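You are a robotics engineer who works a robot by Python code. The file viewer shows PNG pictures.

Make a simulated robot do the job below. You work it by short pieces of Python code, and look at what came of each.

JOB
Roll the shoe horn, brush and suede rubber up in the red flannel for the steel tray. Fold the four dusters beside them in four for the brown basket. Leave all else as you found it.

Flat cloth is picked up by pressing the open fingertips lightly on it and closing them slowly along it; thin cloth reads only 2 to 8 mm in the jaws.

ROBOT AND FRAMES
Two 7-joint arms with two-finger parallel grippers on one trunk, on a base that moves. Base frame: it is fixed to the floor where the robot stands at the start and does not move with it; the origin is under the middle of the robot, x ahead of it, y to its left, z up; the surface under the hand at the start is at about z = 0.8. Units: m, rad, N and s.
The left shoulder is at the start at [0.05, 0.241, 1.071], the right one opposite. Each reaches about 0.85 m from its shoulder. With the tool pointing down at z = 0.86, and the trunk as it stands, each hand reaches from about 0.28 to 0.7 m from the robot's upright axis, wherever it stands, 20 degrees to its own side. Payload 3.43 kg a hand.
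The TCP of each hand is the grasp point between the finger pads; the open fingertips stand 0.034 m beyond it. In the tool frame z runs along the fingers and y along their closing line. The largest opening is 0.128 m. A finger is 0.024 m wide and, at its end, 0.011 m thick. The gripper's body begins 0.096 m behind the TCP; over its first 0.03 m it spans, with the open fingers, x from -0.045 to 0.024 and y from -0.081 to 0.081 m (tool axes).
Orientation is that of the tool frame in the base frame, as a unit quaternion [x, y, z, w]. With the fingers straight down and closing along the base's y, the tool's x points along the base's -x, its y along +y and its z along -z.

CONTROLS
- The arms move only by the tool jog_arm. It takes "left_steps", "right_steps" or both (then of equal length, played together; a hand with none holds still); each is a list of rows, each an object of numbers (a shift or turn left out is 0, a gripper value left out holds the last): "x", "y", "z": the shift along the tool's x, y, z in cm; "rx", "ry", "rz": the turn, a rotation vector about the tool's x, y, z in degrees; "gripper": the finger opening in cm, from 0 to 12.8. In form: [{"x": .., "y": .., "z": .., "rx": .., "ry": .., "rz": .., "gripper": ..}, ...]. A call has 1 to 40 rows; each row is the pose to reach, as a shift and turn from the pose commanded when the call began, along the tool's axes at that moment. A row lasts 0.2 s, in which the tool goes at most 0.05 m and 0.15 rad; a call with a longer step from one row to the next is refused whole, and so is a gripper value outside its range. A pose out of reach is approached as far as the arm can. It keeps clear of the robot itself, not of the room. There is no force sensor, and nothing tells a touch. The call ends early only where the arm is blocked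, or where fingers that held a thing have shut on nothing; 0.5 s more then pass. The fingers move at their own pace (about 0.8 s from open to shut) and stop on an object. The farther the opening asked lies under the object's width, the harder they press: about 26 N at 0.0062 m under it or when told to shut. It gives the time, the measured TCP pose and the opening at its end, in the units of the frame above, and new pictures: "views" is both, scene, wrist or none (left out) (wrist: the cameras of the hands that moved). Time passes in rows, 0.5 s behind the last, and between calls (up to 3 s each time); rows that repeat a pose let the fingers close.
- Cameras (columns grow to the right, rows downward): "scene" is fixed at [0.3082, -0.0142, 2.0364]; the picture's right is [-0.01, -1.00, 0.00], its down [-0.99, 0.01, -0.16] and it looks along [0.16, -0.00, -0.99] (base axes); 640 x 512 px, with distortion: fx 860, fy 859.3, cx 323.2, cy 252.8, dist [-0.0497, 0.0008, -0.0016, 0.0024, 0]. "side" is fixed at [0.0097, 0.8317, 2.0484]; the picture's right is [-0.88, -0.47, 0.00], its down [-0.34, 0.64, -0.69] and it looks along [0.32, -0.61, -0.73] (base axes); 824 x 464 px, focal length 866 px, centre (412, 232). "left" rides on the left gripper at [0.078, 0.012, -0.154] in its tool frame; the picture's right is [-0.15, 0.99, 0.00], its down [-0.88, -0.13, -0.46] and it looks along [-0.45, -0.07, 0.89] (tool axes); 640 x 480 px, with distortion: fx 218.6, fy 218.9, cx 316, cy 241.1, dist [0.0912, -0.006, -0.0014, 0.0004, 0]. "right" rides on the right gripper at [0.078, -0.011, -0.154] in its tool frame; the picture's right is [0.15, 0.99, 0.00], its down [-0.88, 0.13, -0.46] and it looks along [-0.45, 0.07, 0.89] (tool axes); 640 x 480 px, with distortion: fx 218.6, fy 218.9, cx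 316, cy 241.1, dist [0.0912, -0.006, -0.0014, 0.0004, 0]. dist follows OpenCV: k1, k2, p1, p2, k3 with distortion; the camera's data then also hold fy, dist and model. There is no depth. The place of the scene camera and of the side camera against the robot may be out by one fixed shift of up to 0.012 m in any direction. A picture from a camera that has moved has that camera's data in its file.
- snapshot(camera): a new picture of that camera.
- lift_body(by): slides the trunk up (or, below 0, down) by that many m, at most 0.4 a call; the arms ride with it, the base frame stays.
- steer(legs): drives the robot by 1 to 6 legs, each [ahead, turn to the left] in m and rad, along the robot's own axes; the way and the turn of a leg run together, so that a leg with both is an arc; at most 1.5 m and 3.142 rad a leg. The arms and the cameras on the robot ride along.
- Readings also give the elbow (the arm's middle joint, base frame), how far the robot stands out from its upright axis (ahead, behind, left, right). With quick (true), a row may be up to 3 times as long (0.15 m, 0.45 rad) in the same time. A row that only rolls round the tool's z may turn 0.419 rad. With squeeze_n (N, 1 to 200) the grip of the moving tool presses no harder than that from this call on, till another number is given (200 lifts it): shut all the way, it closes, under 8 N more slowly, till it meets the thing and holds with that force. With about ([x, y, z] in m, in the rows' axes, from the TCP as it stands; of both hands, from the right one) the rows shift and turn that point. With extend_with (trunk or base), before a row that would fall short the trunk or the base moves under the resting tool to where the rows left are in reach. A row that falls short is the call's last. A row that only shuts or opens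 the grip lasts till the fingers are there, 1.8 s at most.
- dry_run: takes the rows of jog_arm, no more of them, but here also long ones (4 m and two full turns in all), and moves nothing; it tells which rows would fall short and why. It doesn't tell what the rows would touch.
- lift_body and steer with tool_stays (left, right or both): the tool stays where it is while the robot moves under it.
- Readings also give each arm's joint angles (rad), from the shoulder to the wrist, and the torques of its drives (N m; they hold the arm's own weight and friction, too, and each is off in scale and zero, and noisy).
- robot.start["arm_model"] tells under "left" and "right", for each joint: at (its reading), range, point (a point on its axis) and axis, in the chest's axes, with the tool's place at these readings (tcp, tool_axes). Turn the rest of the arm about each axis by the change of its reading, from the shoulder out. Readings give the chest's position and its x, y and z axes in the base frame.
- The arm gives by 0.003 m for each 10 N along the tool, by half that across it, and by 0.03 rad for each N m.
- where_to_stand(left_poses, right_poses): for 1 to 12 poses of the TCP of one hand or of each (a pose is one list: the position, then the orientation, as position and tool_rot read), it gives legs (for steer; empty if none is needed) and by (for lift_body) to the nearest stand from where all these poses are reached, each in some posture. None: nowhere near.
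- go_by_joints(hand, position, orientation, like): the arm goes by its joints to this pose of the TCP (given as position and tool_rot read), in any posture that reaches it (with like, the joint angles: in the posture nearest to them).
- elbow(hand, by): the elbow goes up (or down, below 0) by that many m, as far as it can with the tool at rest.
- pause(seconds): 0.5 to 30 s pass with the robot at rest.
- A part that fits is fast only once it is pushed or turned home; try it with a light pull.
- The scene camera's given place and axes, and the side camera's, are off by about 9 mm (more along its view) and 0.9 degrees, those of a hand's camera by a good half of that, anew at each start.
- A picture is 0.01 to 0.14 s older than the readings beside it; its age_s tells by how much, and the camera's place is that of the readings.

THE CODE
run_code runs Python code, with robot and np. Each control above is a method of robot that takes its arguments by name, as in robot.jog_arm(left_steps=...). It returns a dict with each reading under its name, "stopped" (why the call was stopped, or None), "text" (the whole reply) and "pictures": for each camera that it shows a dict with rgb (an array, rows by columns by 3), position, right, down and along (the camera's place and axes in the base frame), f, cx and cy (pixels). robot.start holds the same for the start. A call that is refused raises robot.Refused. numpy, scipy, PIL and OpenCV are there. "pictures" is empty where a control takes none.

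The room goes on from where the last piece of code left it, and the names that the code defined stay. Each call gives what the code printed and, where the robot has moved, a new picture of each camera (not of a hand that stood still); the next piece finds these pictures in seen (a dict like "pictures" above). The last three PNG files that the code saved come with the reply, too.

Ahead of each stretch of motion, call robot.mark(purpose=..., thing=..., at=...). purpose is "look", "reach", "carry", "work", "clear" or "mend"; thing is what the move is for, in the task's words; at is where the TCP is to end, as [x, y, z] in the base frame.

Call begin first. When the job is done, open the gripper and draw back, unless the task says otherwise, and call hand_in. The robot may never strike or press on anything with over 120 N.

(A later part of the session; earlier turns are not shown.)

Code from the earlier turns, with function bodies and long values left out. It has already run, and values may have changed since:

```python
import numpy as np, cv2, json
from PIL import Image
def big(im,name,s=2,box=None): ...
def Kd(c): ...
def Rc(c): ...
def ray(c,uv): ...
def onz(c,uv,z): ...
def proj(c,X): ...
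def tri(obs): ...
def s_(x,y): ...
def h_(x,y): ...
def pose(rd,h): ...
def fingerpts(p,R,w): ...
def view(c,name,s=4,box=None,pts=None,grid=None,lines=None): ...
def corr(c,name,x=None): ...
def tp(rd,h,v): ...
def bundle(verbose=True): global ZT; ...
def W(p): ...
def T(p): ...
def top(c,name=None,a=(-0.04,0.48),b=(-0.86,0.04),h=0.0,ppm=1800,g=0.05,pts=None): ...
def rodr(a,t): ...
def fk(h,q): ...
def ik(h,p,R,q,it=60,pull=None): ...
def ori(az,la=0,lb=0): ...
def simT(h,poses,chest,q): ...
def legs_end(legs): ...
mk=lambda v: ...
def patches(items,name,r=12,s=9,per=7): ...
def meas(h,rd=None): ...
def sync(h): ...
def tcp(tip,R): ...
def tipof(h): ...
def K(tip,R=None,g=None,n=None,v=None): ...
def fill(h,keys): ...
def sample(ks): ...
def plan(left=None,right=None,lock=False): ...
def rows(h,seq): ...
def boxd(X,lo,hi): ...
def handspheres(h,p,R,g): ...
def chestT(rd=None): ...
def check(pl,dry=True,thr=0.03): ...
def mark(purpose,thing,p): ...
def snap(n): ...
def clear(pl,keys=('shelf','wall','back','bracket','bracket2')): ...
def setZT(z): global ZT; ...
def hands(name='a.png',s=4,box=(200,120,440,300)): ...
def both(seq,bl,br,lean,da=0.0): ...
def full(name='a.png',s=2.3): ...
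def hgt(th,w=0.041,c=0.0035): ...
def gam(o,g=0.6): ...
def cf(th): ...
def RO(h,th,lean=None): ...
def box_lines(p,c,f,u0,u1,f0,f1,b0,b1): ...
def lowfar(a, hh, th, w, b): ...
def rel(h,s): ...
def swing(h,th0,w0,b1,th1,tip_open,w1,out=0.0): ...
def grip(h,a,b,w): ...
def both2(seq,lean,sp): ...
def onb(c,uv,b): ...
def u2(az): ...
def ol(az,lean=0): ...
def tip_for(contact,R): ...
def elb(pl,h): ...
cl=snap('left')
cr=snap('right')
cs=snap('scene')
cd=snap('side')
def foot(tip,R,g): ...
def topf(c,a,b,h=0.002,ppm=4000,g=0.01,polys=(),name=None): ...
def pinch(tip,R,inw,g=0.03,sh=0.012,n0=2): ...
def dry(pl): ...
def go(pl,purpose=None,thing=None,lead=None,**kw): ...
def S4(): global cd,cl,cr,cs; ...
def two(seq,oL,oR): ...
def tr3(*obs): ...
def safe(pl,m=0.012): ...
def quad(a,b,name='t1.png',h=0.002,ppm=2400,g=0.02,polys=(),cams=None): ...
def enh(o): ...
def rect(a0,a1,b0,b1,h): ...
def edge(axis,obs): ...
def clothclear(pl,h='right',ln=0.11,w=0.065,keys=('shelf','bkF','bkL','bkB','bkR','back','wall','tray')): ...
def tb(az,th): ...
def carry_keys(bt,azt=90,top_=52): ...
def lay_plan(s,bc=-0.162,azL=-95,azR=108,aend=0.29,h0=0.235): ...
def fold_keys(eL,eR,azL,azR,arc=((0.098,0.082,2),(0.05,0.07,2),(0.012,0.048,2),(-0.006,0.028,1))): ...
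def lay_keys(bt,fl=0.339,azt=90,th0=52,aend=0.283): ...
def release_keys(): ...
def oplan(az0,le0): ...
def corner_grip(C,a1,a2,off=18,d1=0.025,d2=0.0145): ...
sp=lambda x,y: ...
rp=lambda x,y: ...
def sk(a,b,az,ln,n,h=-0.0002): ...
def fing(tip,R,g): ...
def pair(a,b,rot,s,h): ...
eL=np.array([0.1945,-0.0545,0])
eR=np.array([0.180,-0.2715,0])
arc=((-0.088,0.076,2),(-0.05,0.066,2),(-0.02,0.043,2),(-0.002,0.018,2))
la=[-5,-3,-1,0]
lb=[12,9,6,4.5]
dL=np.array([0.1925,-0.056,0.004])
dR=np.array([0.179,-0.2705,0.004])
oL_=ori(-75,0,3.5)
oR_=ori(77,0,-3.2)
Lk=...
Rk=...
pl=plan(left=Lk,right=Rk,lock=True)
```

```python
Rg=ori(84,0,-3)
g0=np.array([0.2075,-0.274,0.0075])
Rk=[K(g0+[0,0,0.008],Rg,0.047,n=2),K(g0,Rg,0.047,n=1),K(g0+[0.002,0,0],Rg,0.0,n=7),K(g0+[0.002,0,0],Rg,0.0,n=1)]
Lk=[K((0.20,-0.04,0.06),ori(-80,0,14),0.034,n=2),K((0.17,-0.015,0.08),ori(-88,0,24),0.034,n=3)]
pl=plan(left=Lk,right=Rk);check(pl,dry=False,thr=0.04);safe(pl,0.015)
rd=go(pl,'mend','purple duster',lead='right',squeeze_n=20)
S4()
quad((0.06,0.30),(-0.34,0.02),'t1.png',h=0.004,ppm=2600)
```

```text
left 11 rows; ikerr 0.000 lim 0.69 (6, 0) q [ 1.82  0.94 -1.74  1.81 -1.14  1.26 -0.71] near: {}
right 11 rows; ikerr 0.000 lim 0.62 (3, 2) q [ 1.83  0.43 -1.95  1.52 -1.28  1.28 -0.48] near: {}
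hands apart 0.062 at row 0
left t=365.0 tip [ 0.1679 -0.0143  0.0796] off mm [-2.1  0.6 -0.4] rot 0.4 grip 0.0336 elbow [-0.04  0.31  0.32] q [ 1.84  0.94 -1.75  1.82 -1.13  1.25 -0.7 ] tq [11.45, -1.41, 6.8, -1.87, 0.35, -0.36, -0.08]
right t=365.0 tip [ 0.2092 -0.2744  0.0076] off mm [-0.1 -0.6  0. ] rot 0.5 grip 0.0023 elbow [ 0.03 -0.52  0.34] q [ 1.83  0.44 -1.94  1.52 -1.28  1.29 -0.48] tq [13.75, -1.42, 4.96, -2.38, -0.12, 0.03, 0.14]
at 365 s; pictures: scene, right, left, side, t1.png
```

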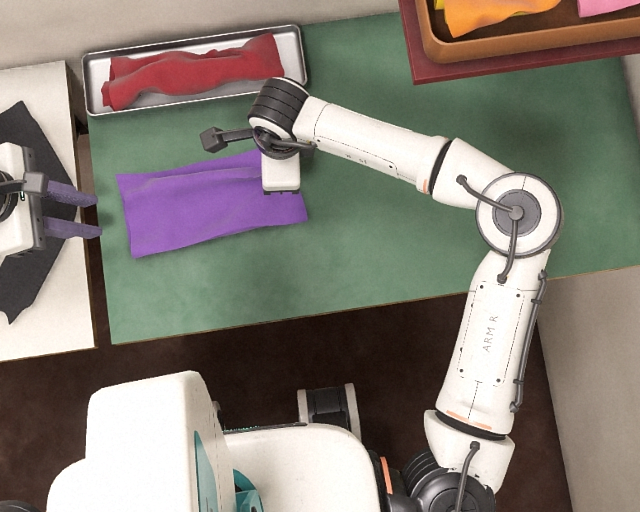

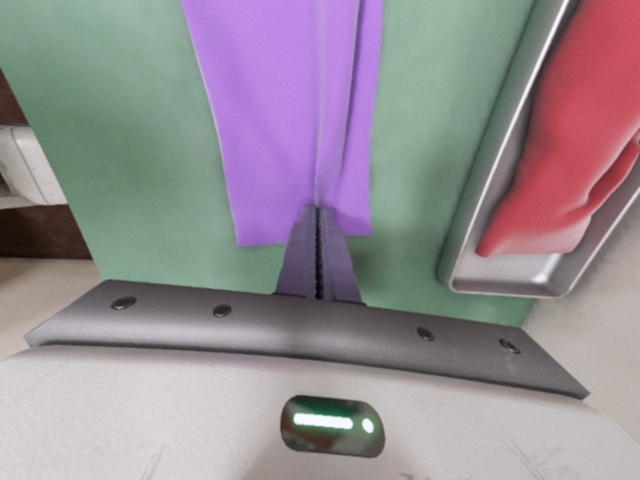

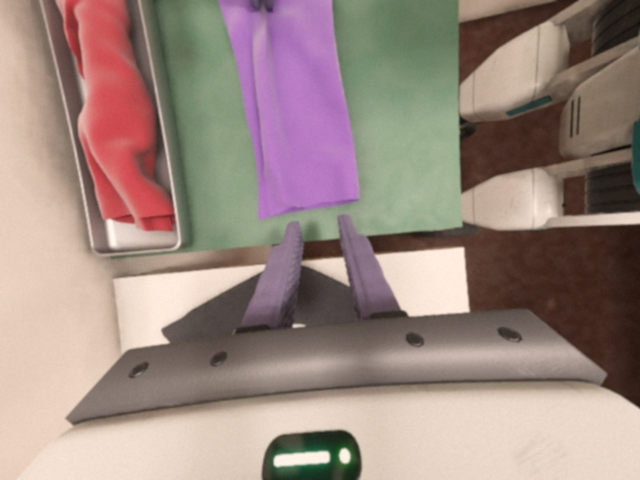

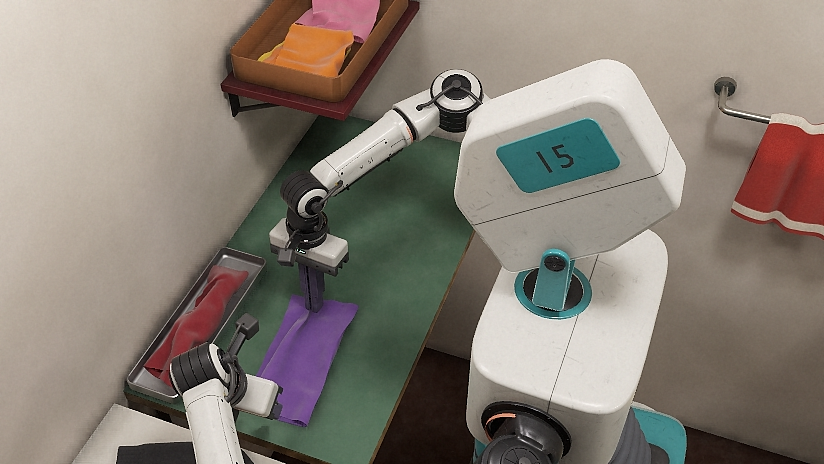

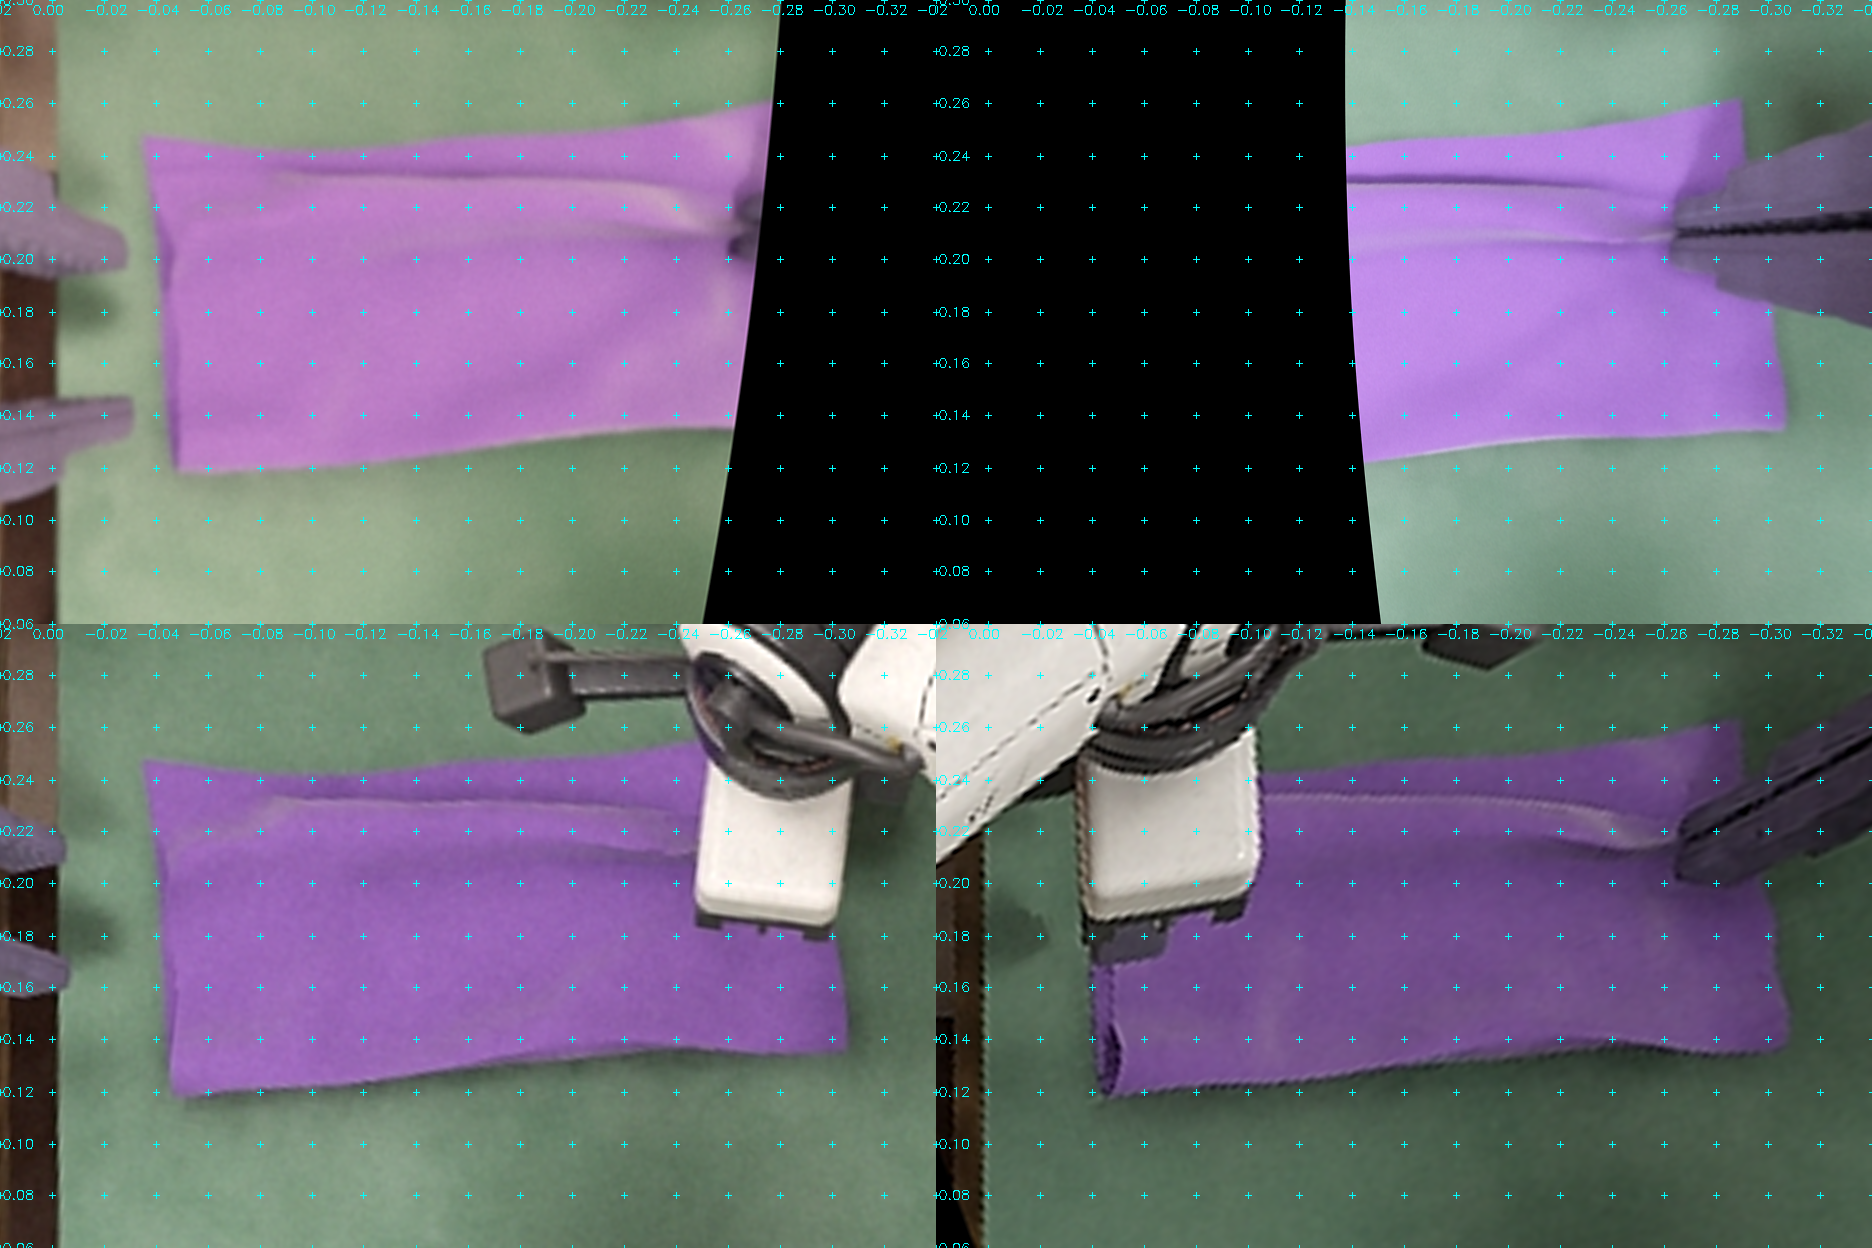

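```python
def enh(im,k):
    im=cv2.resize(im,None,fx=k,fy=k,interpolation=cv2.INTER_CUBIC).astype(float)
    lo,hi=np.percentile(im,1),np.percentile(im,99.5)
    return np.clip((im-lo)/(hi-lo)*255,0,255).astype(np.uint8)
Image.fromarray(enh(cl['rgb'][130:240,235:375],10)).save('t1.png')
g=topf(cl,(0.16,0.27),(-0.14,-0.02),0.005,7500,0.01);g2=topf(cs,(0.16,0.27),(-0.14,-0.02),0.005,7500,0.01)
def lum(g):
    x=cv2.GaussianBlur(g.astype(np.float32)[...,[0,2]].mean(2),(0,0),4);m=(g[...,2].astype(int)-g[...,1])>25
    lo,hi=np.percentile(x[m],[1,99]);return np.clip((x-lo)/(hi-lo)*255,0,255).astype(np.uint8)
Image.fromarray(np.hstack([lum(g),lum(g2)])).save('t2.png')
```

```text
at 365 s; pictures: t1.png, t2.png
```

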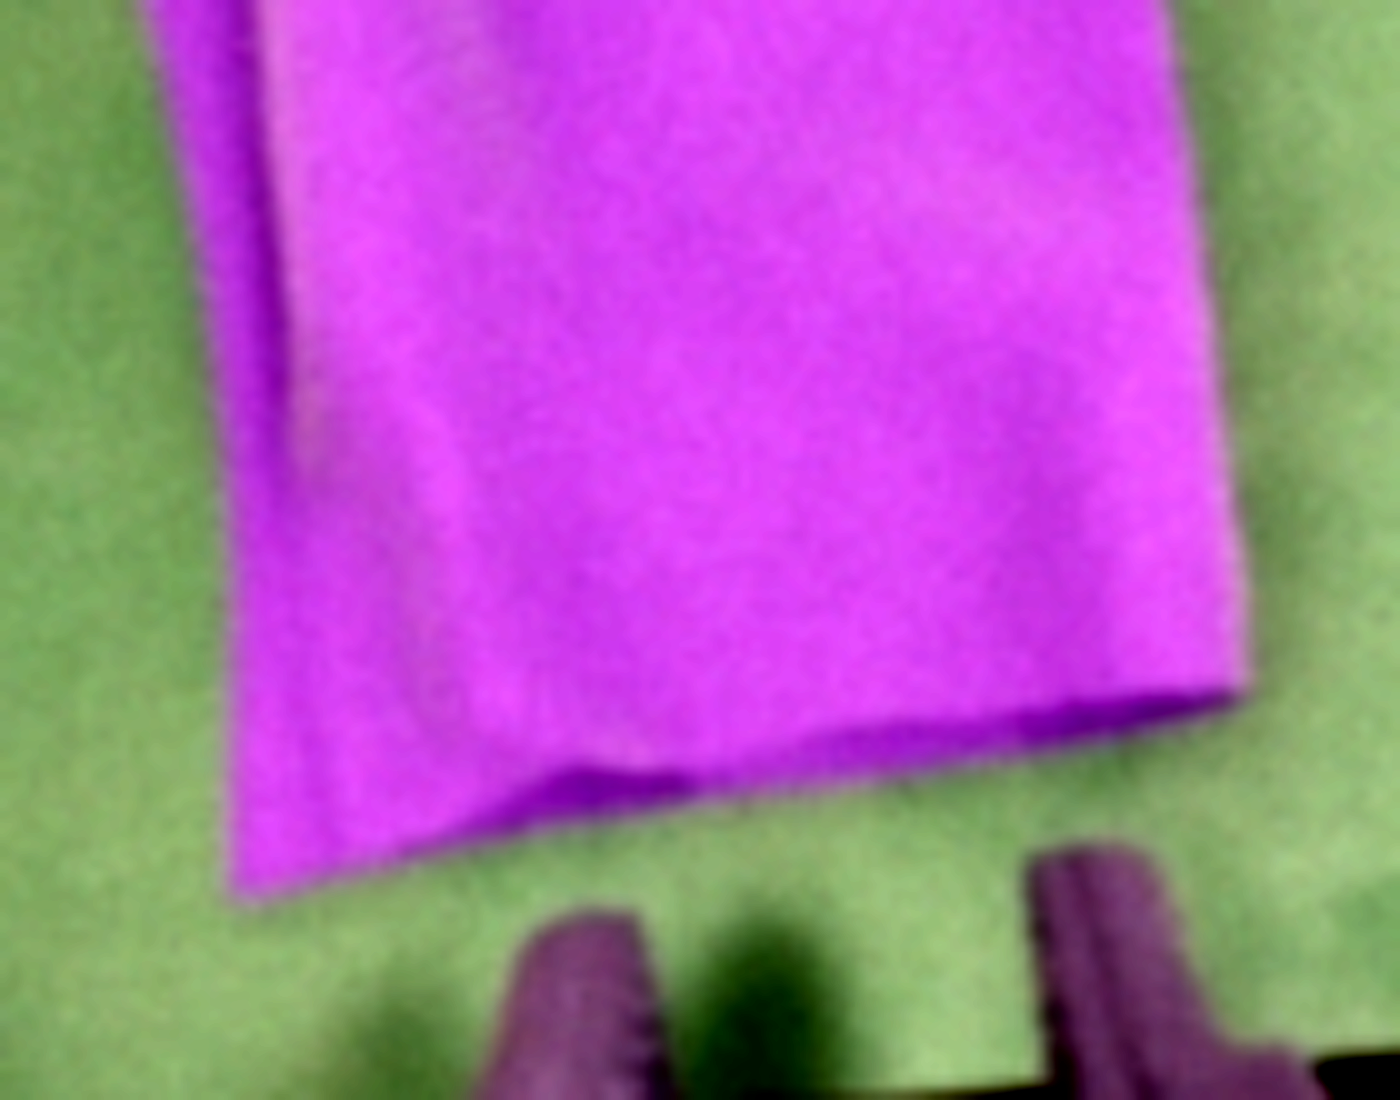

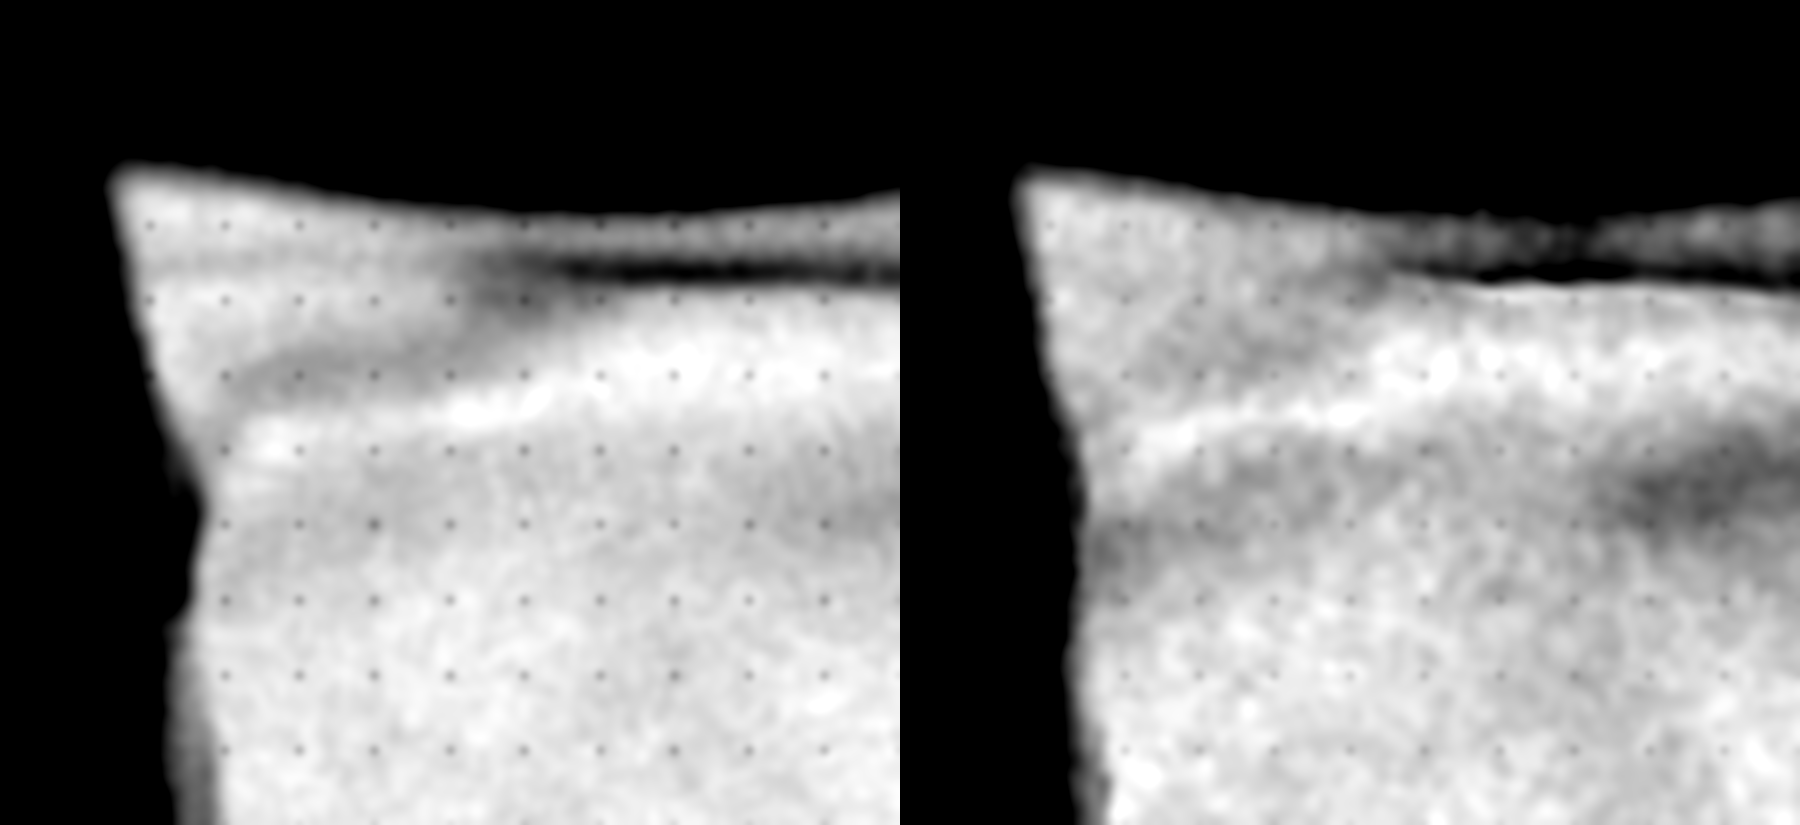

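```python
p1=np.array([0.2235,-0.272,0.017])
Rk=[K((0.215,-0.273,0.018),Rg,0.0,n=1),K(p1,Rg,0.0,n=2),K(p1+[0.012,0,0.001],Rg,0.045,n=4),K(p1+[0.012,0.002,0.035],ori(90,0,-3),0.055,n=2)]
pl=plan(right=Rk);check(pl,dry=False,thr=0.04);safe(pl,0.015)
rd=go(pl,'mend','purple duster',squeeze_n=40)
S4()
quad((0.06,0.30),(-0.34,0.02),'t1.png',h=0.004,ppm=2600)
```

```text
right 9 rows; ikerr 0.000 lim 0.61 (6, 8) q [ 1.87  0.38 -1.88  1.37 -1.22  1.39 -0.67] near: {}
hands apart 0.150 at row 8
right t=367.2 tip [ 0.2357 -0.2696  0.0522] off mm [0.2 0.3 0.2] rot 0.2 grip 0.0552 elbow [ 0.04 -0.51  0.36] q [ 1.87  0.37 -1.9   1.37 -1.22  1.39 -0.67] tq [14.1, -1.84, 5.0, -3.19, -0.11, 0.12, 0.1]
at 367 s; pictures: scene, right, side, t1.png
```

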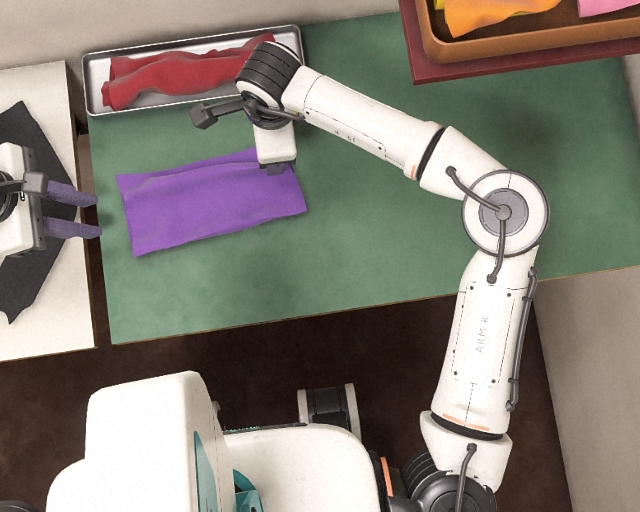

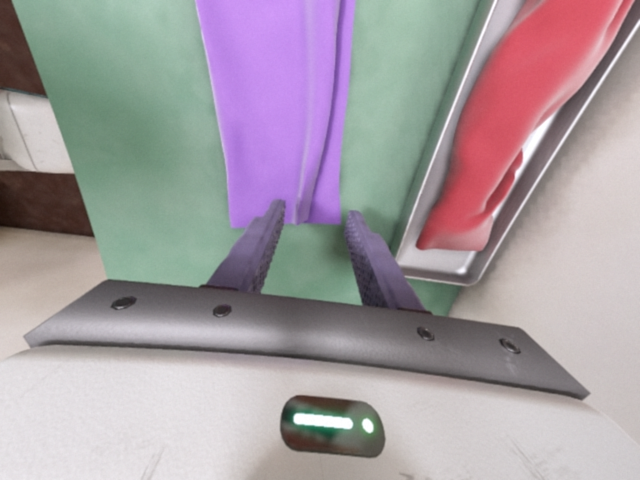

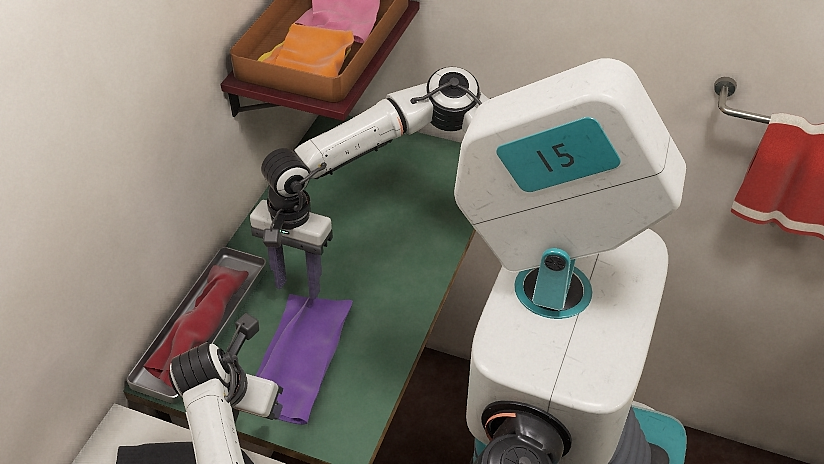

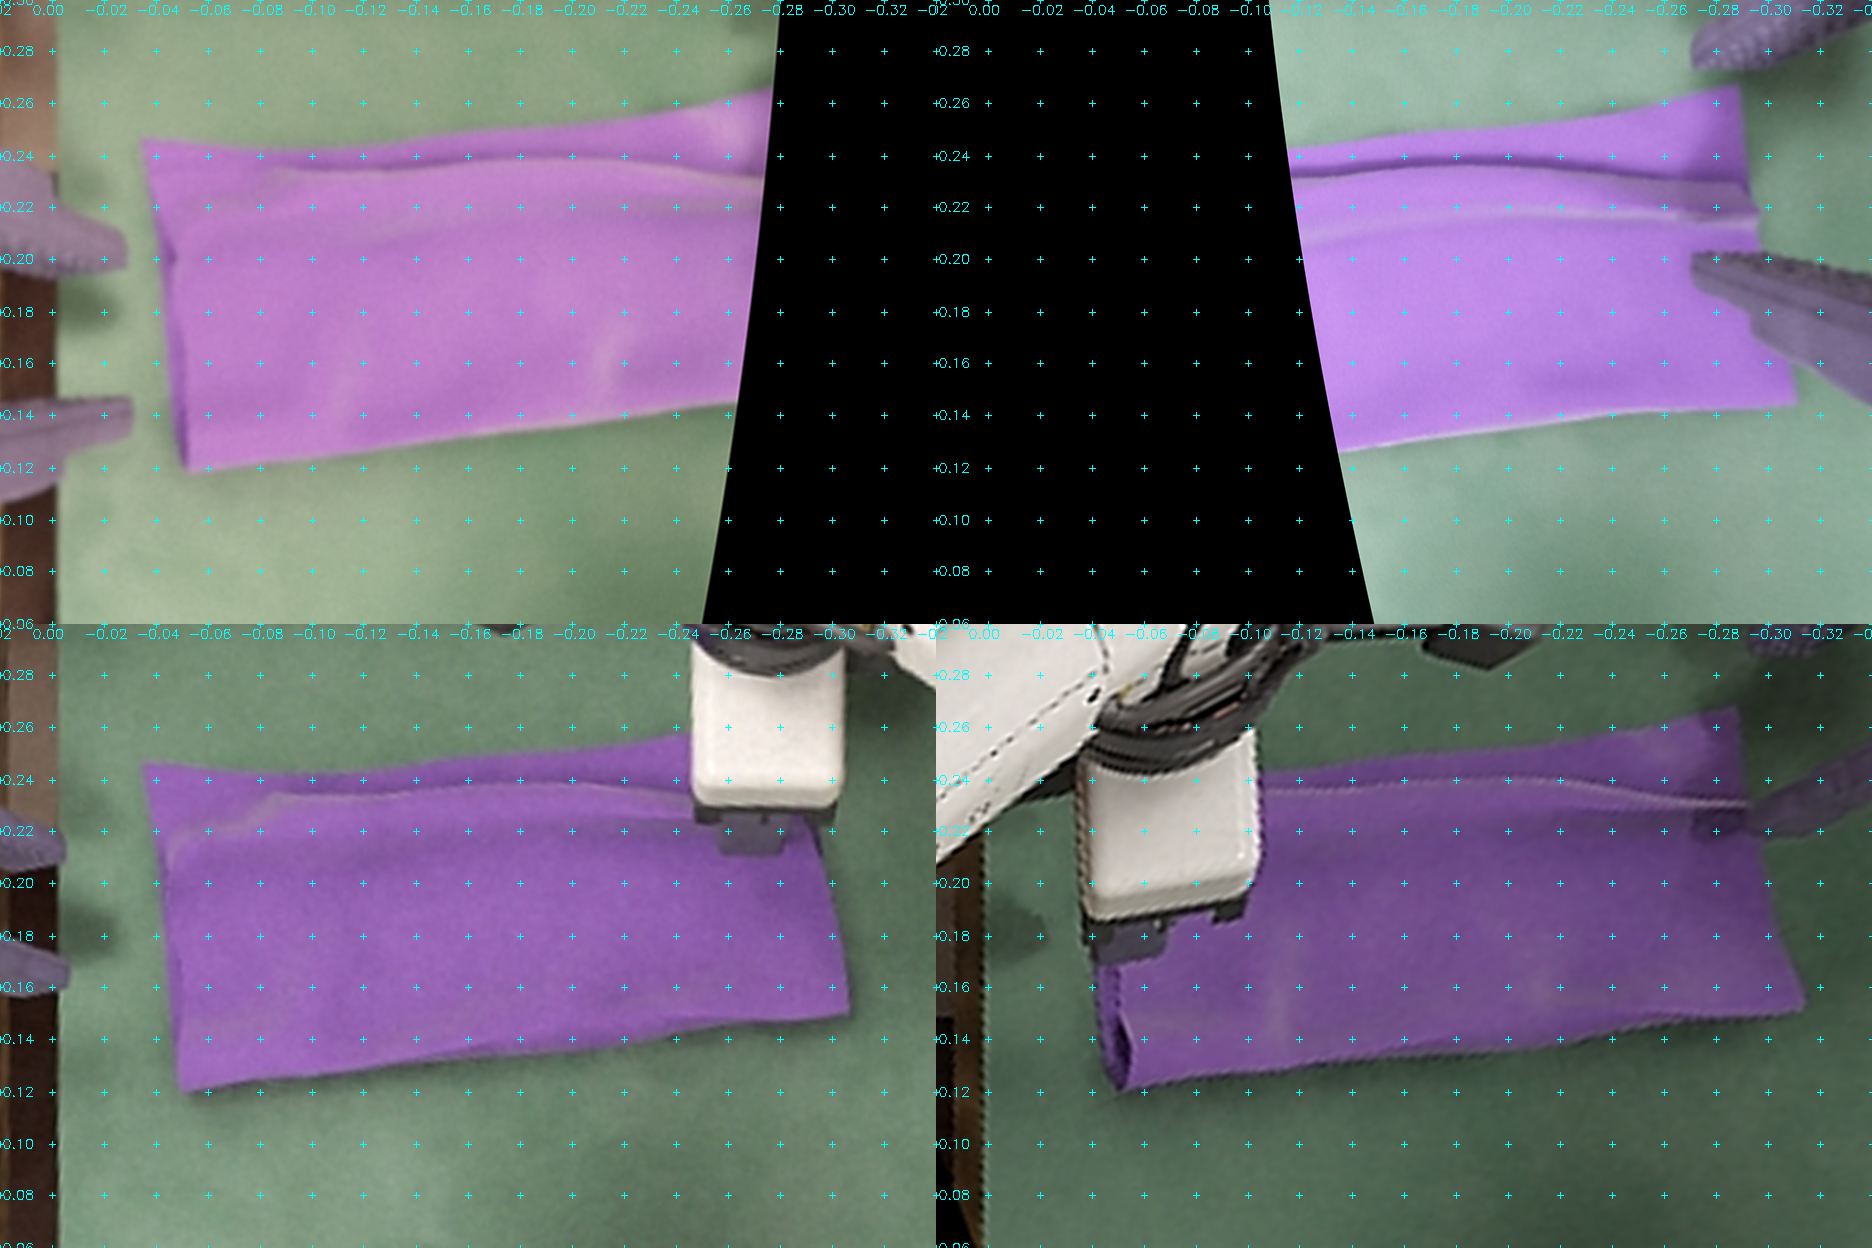

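```python
Image.fromarray(enh(cr['rgb'][150:250,220:360],10)).save('t1.png')
Image.fromarray(enh(cd['rgb'][280:350,270:365],14)).save('t2.png')
print(T(cr['position']),T(cd['position']),T(cs['position']))
```

```text
[ 0.2256 -0.2071  0.2399] [-0.3056  0.5905  1.2451] [-0.1273 -0.293   1.226 ]
at 367 s; pictures: t1.png, t2.png
```

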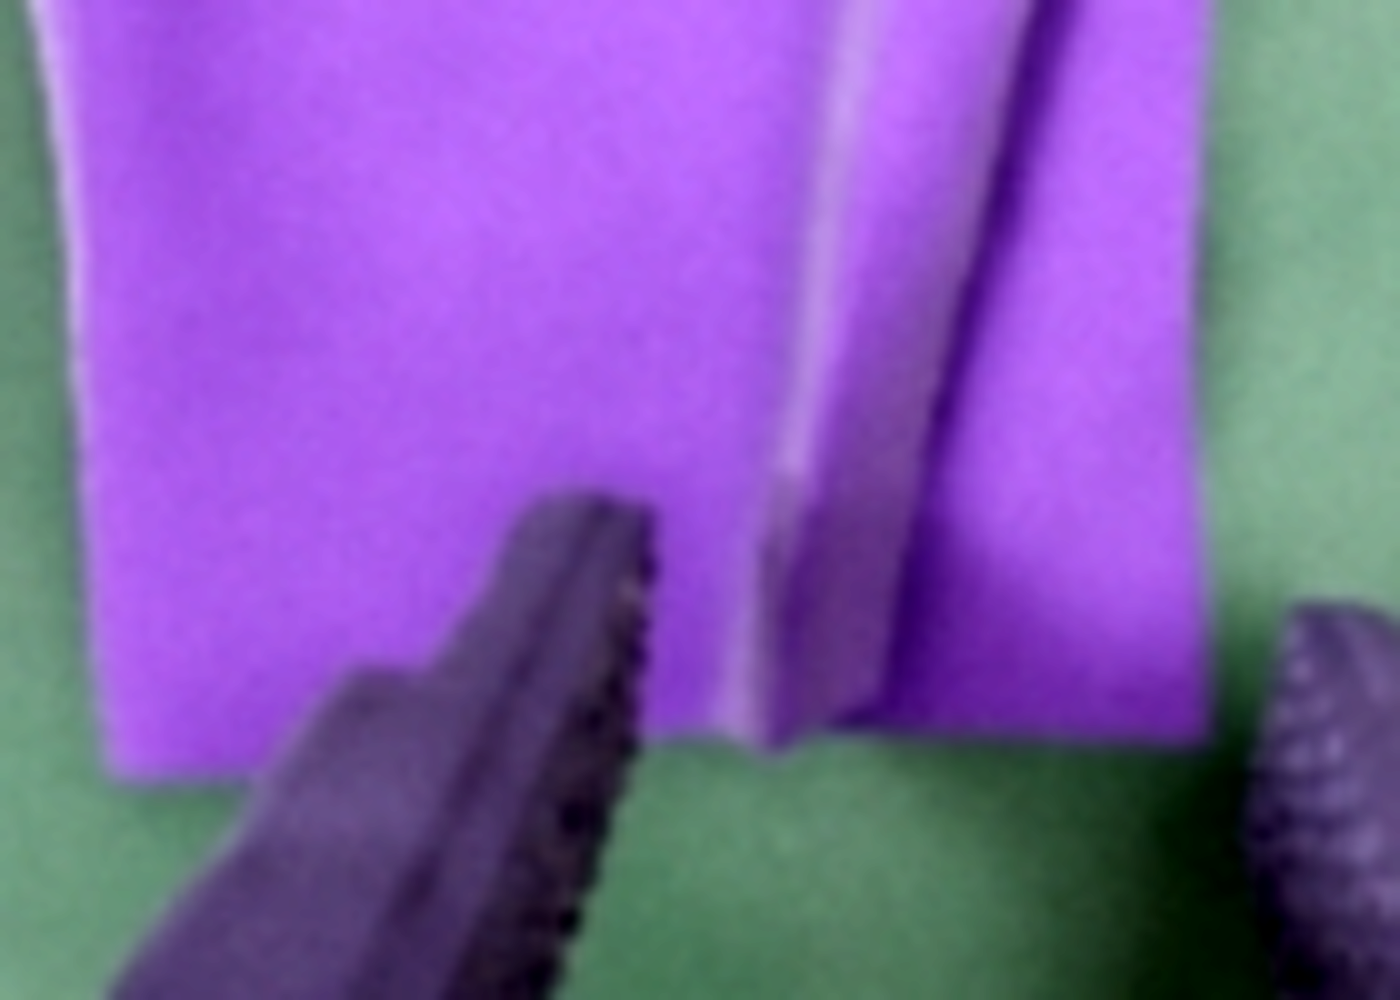

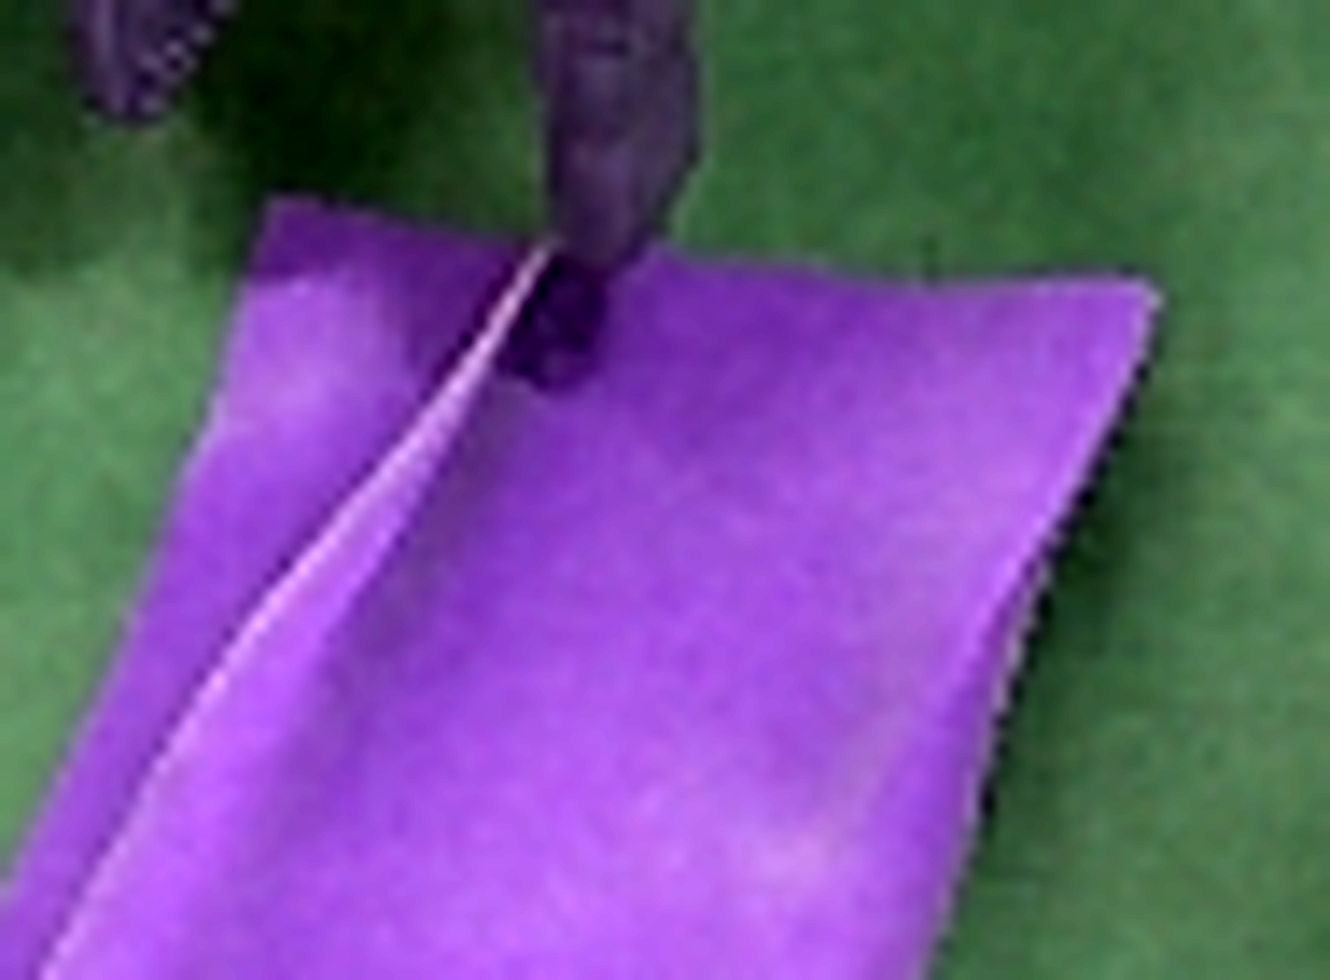

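```python
m0=np.array([0.1895,-0.170,0.0005]);Rm=ol(185.4,0)
Rk=[K((0.21,-0.215,0.055),ori(140,0,-1),0.064,n=6),K(m0+[0,0,0.03],Rm,0.064,n=6)]
pl=plan(right=Rk);check(pl,dry=False,thr=0.04);safe(pl,0.015)
rd=go(pl,'reach','purple duster',squeeze_n=40)
S4()
quad((0.06,0.30),(-0.34,0.02),'t1.png',h=0.004,ppm=2600,polys=fing(m0,Rm,0.064))
```

```text
right 12 rows; ikerr 0.000 lim 0.55 (2, 11) q [ 1.77  0.15 -1.78  1.39 -1.34  1.44 -2.05] near: {}
hands apart 0.080 at row 11
right t=370.1 tip [ 0.1895 -0.1702  0.0307] off mm [ 0.  -0.3  0.2] rot 0.2 grip 0.0642 elbow [ 0.06 -0.44  0.33] q [ 1.77  0.15 -1.77  1.39 -1.35  1.45 -2.06] tq [13.7, -0.18, 5.06, -2.05, -0.13, 0.0, 0.18]
at 370 s; pictures: scene, right, side, t1.png
```

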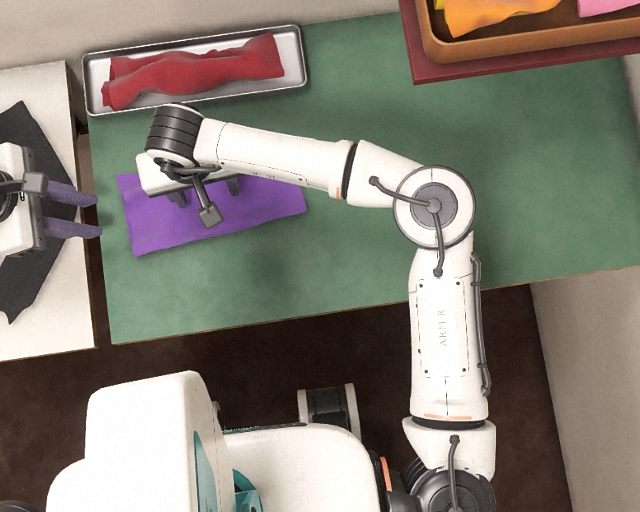

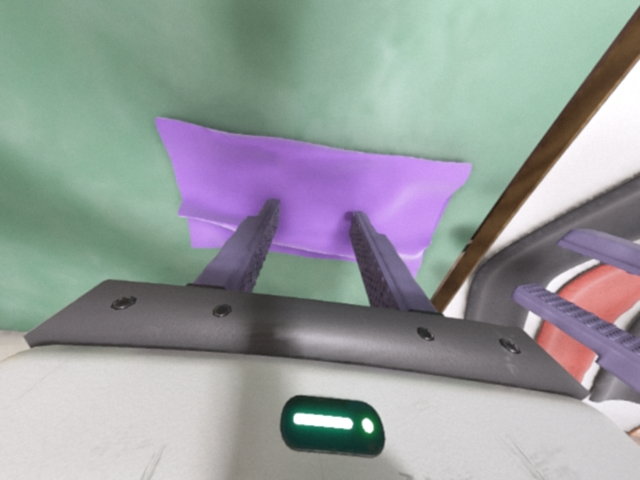

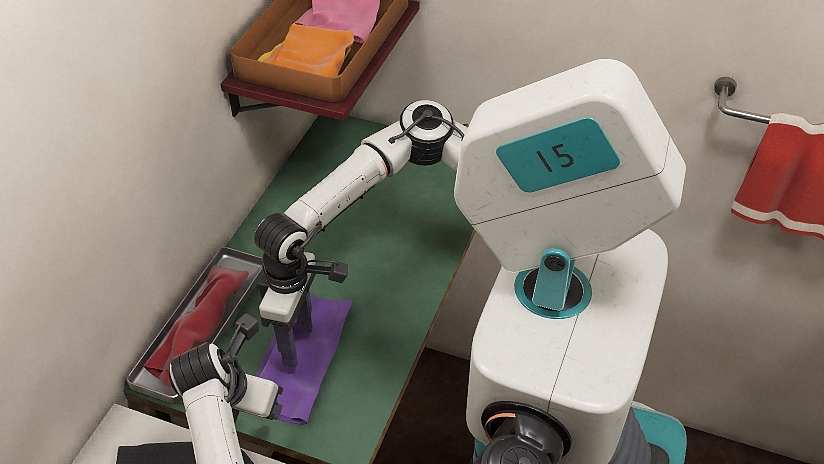

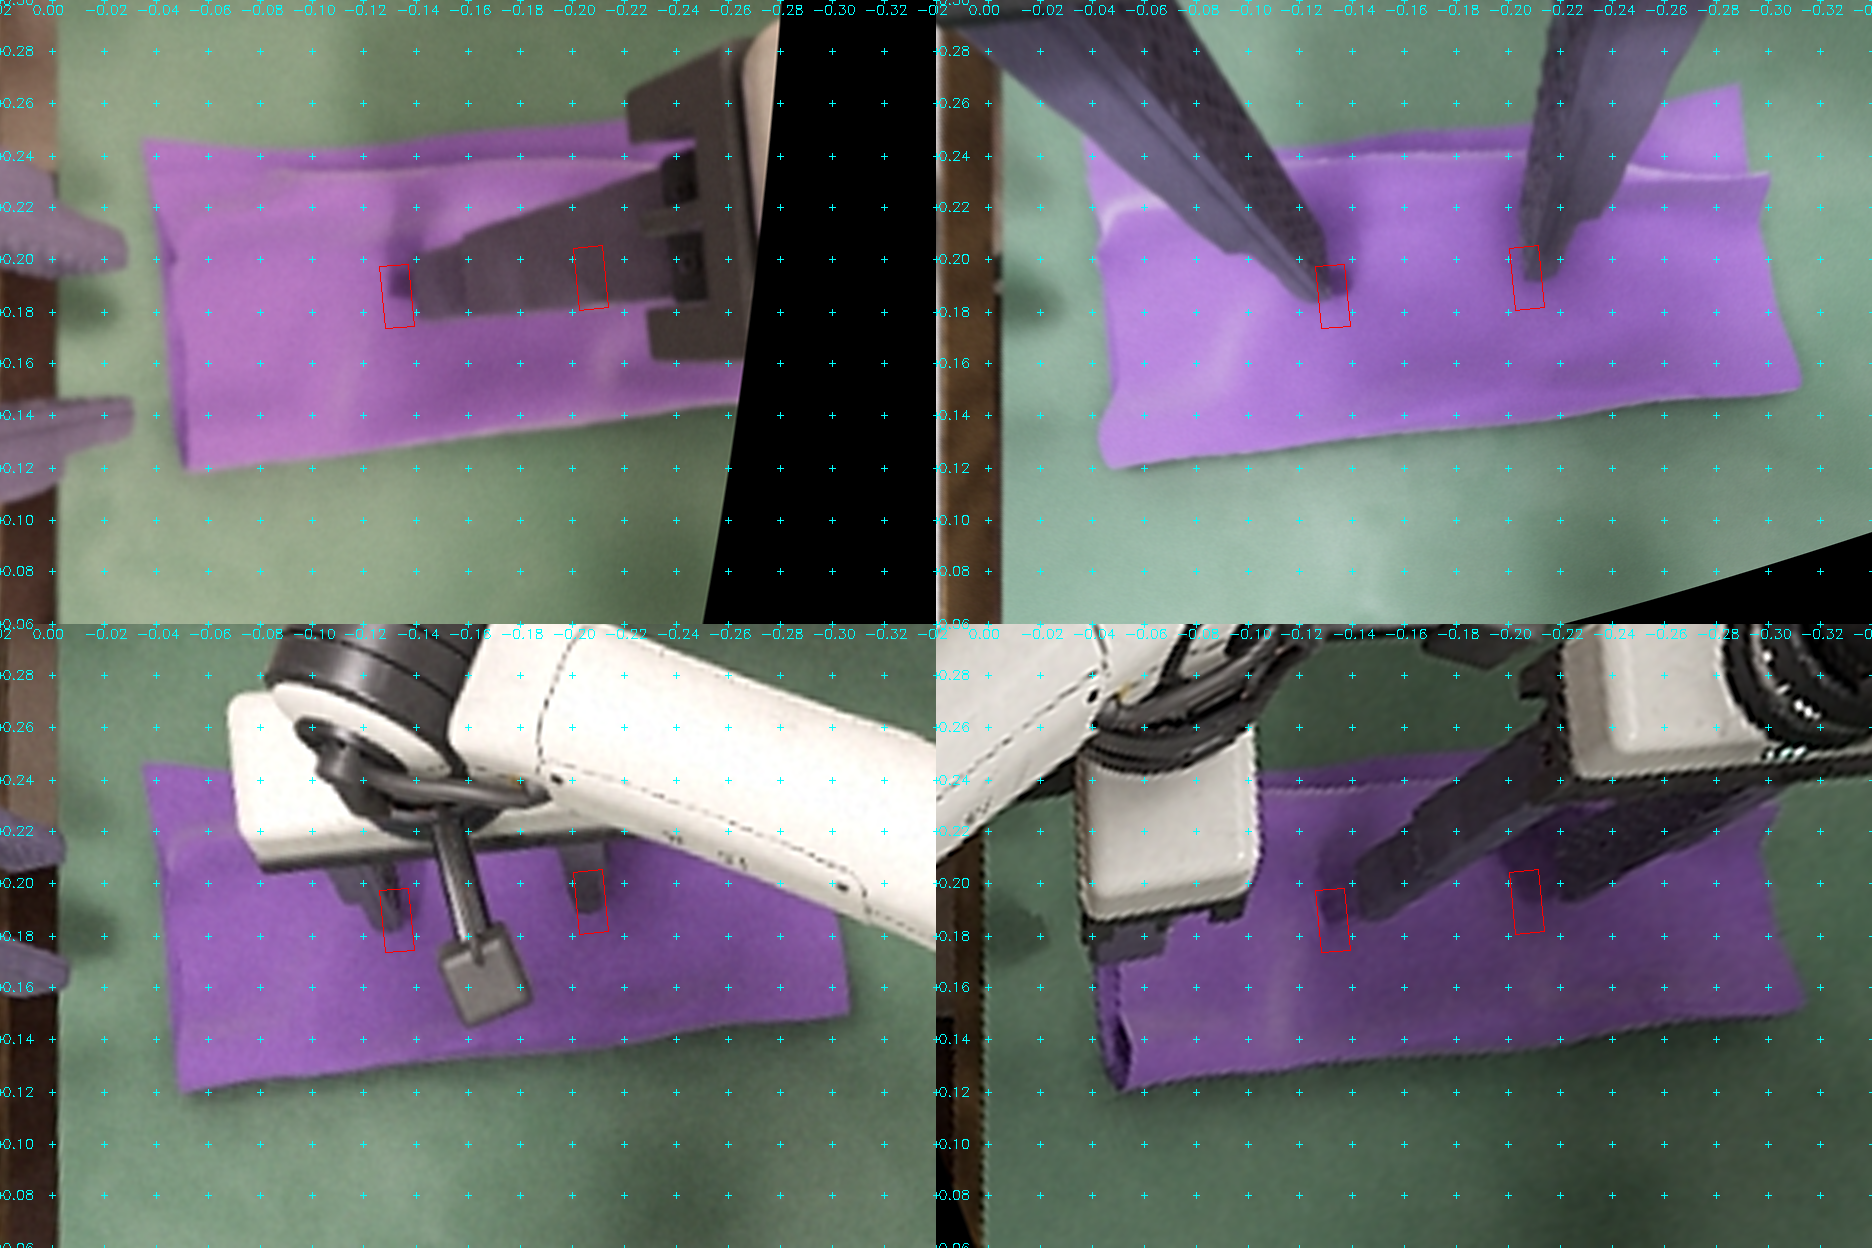

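```python
Rk=[K(m0+[0,0,0.01],Rm,0.064,n=1),K(m0,Rm,0.064,n=2),K(m0,Rm,0.0,n=10),K(m0,Rm,0.0,n=1)]
pl=plan(right=Rk);safe(pl,0.015)
rd=go(pl,'reach','purple duster',squeeze_n=20)
S4()
quad((0.06,0.30),(-0.34,0.02),'t1.png',h=0.004,ppm=2600)
```

```text
right t=374.9 tip [ 0.19   -0.1694  0.0032] off mm [0.4 0.4 2.7] rot 0.4 grip 0.0106 elbow [ 0.06 -0.44  0.32] q [ 1.72  0.15 -1.79  1.39 -1.39  1.4  -2.05] tq [11.86, -1.3, 3.94, -1.63, 0.11, 0.11, 0.1]
at 375 s; pictures: scene, right, side, t1.png
```

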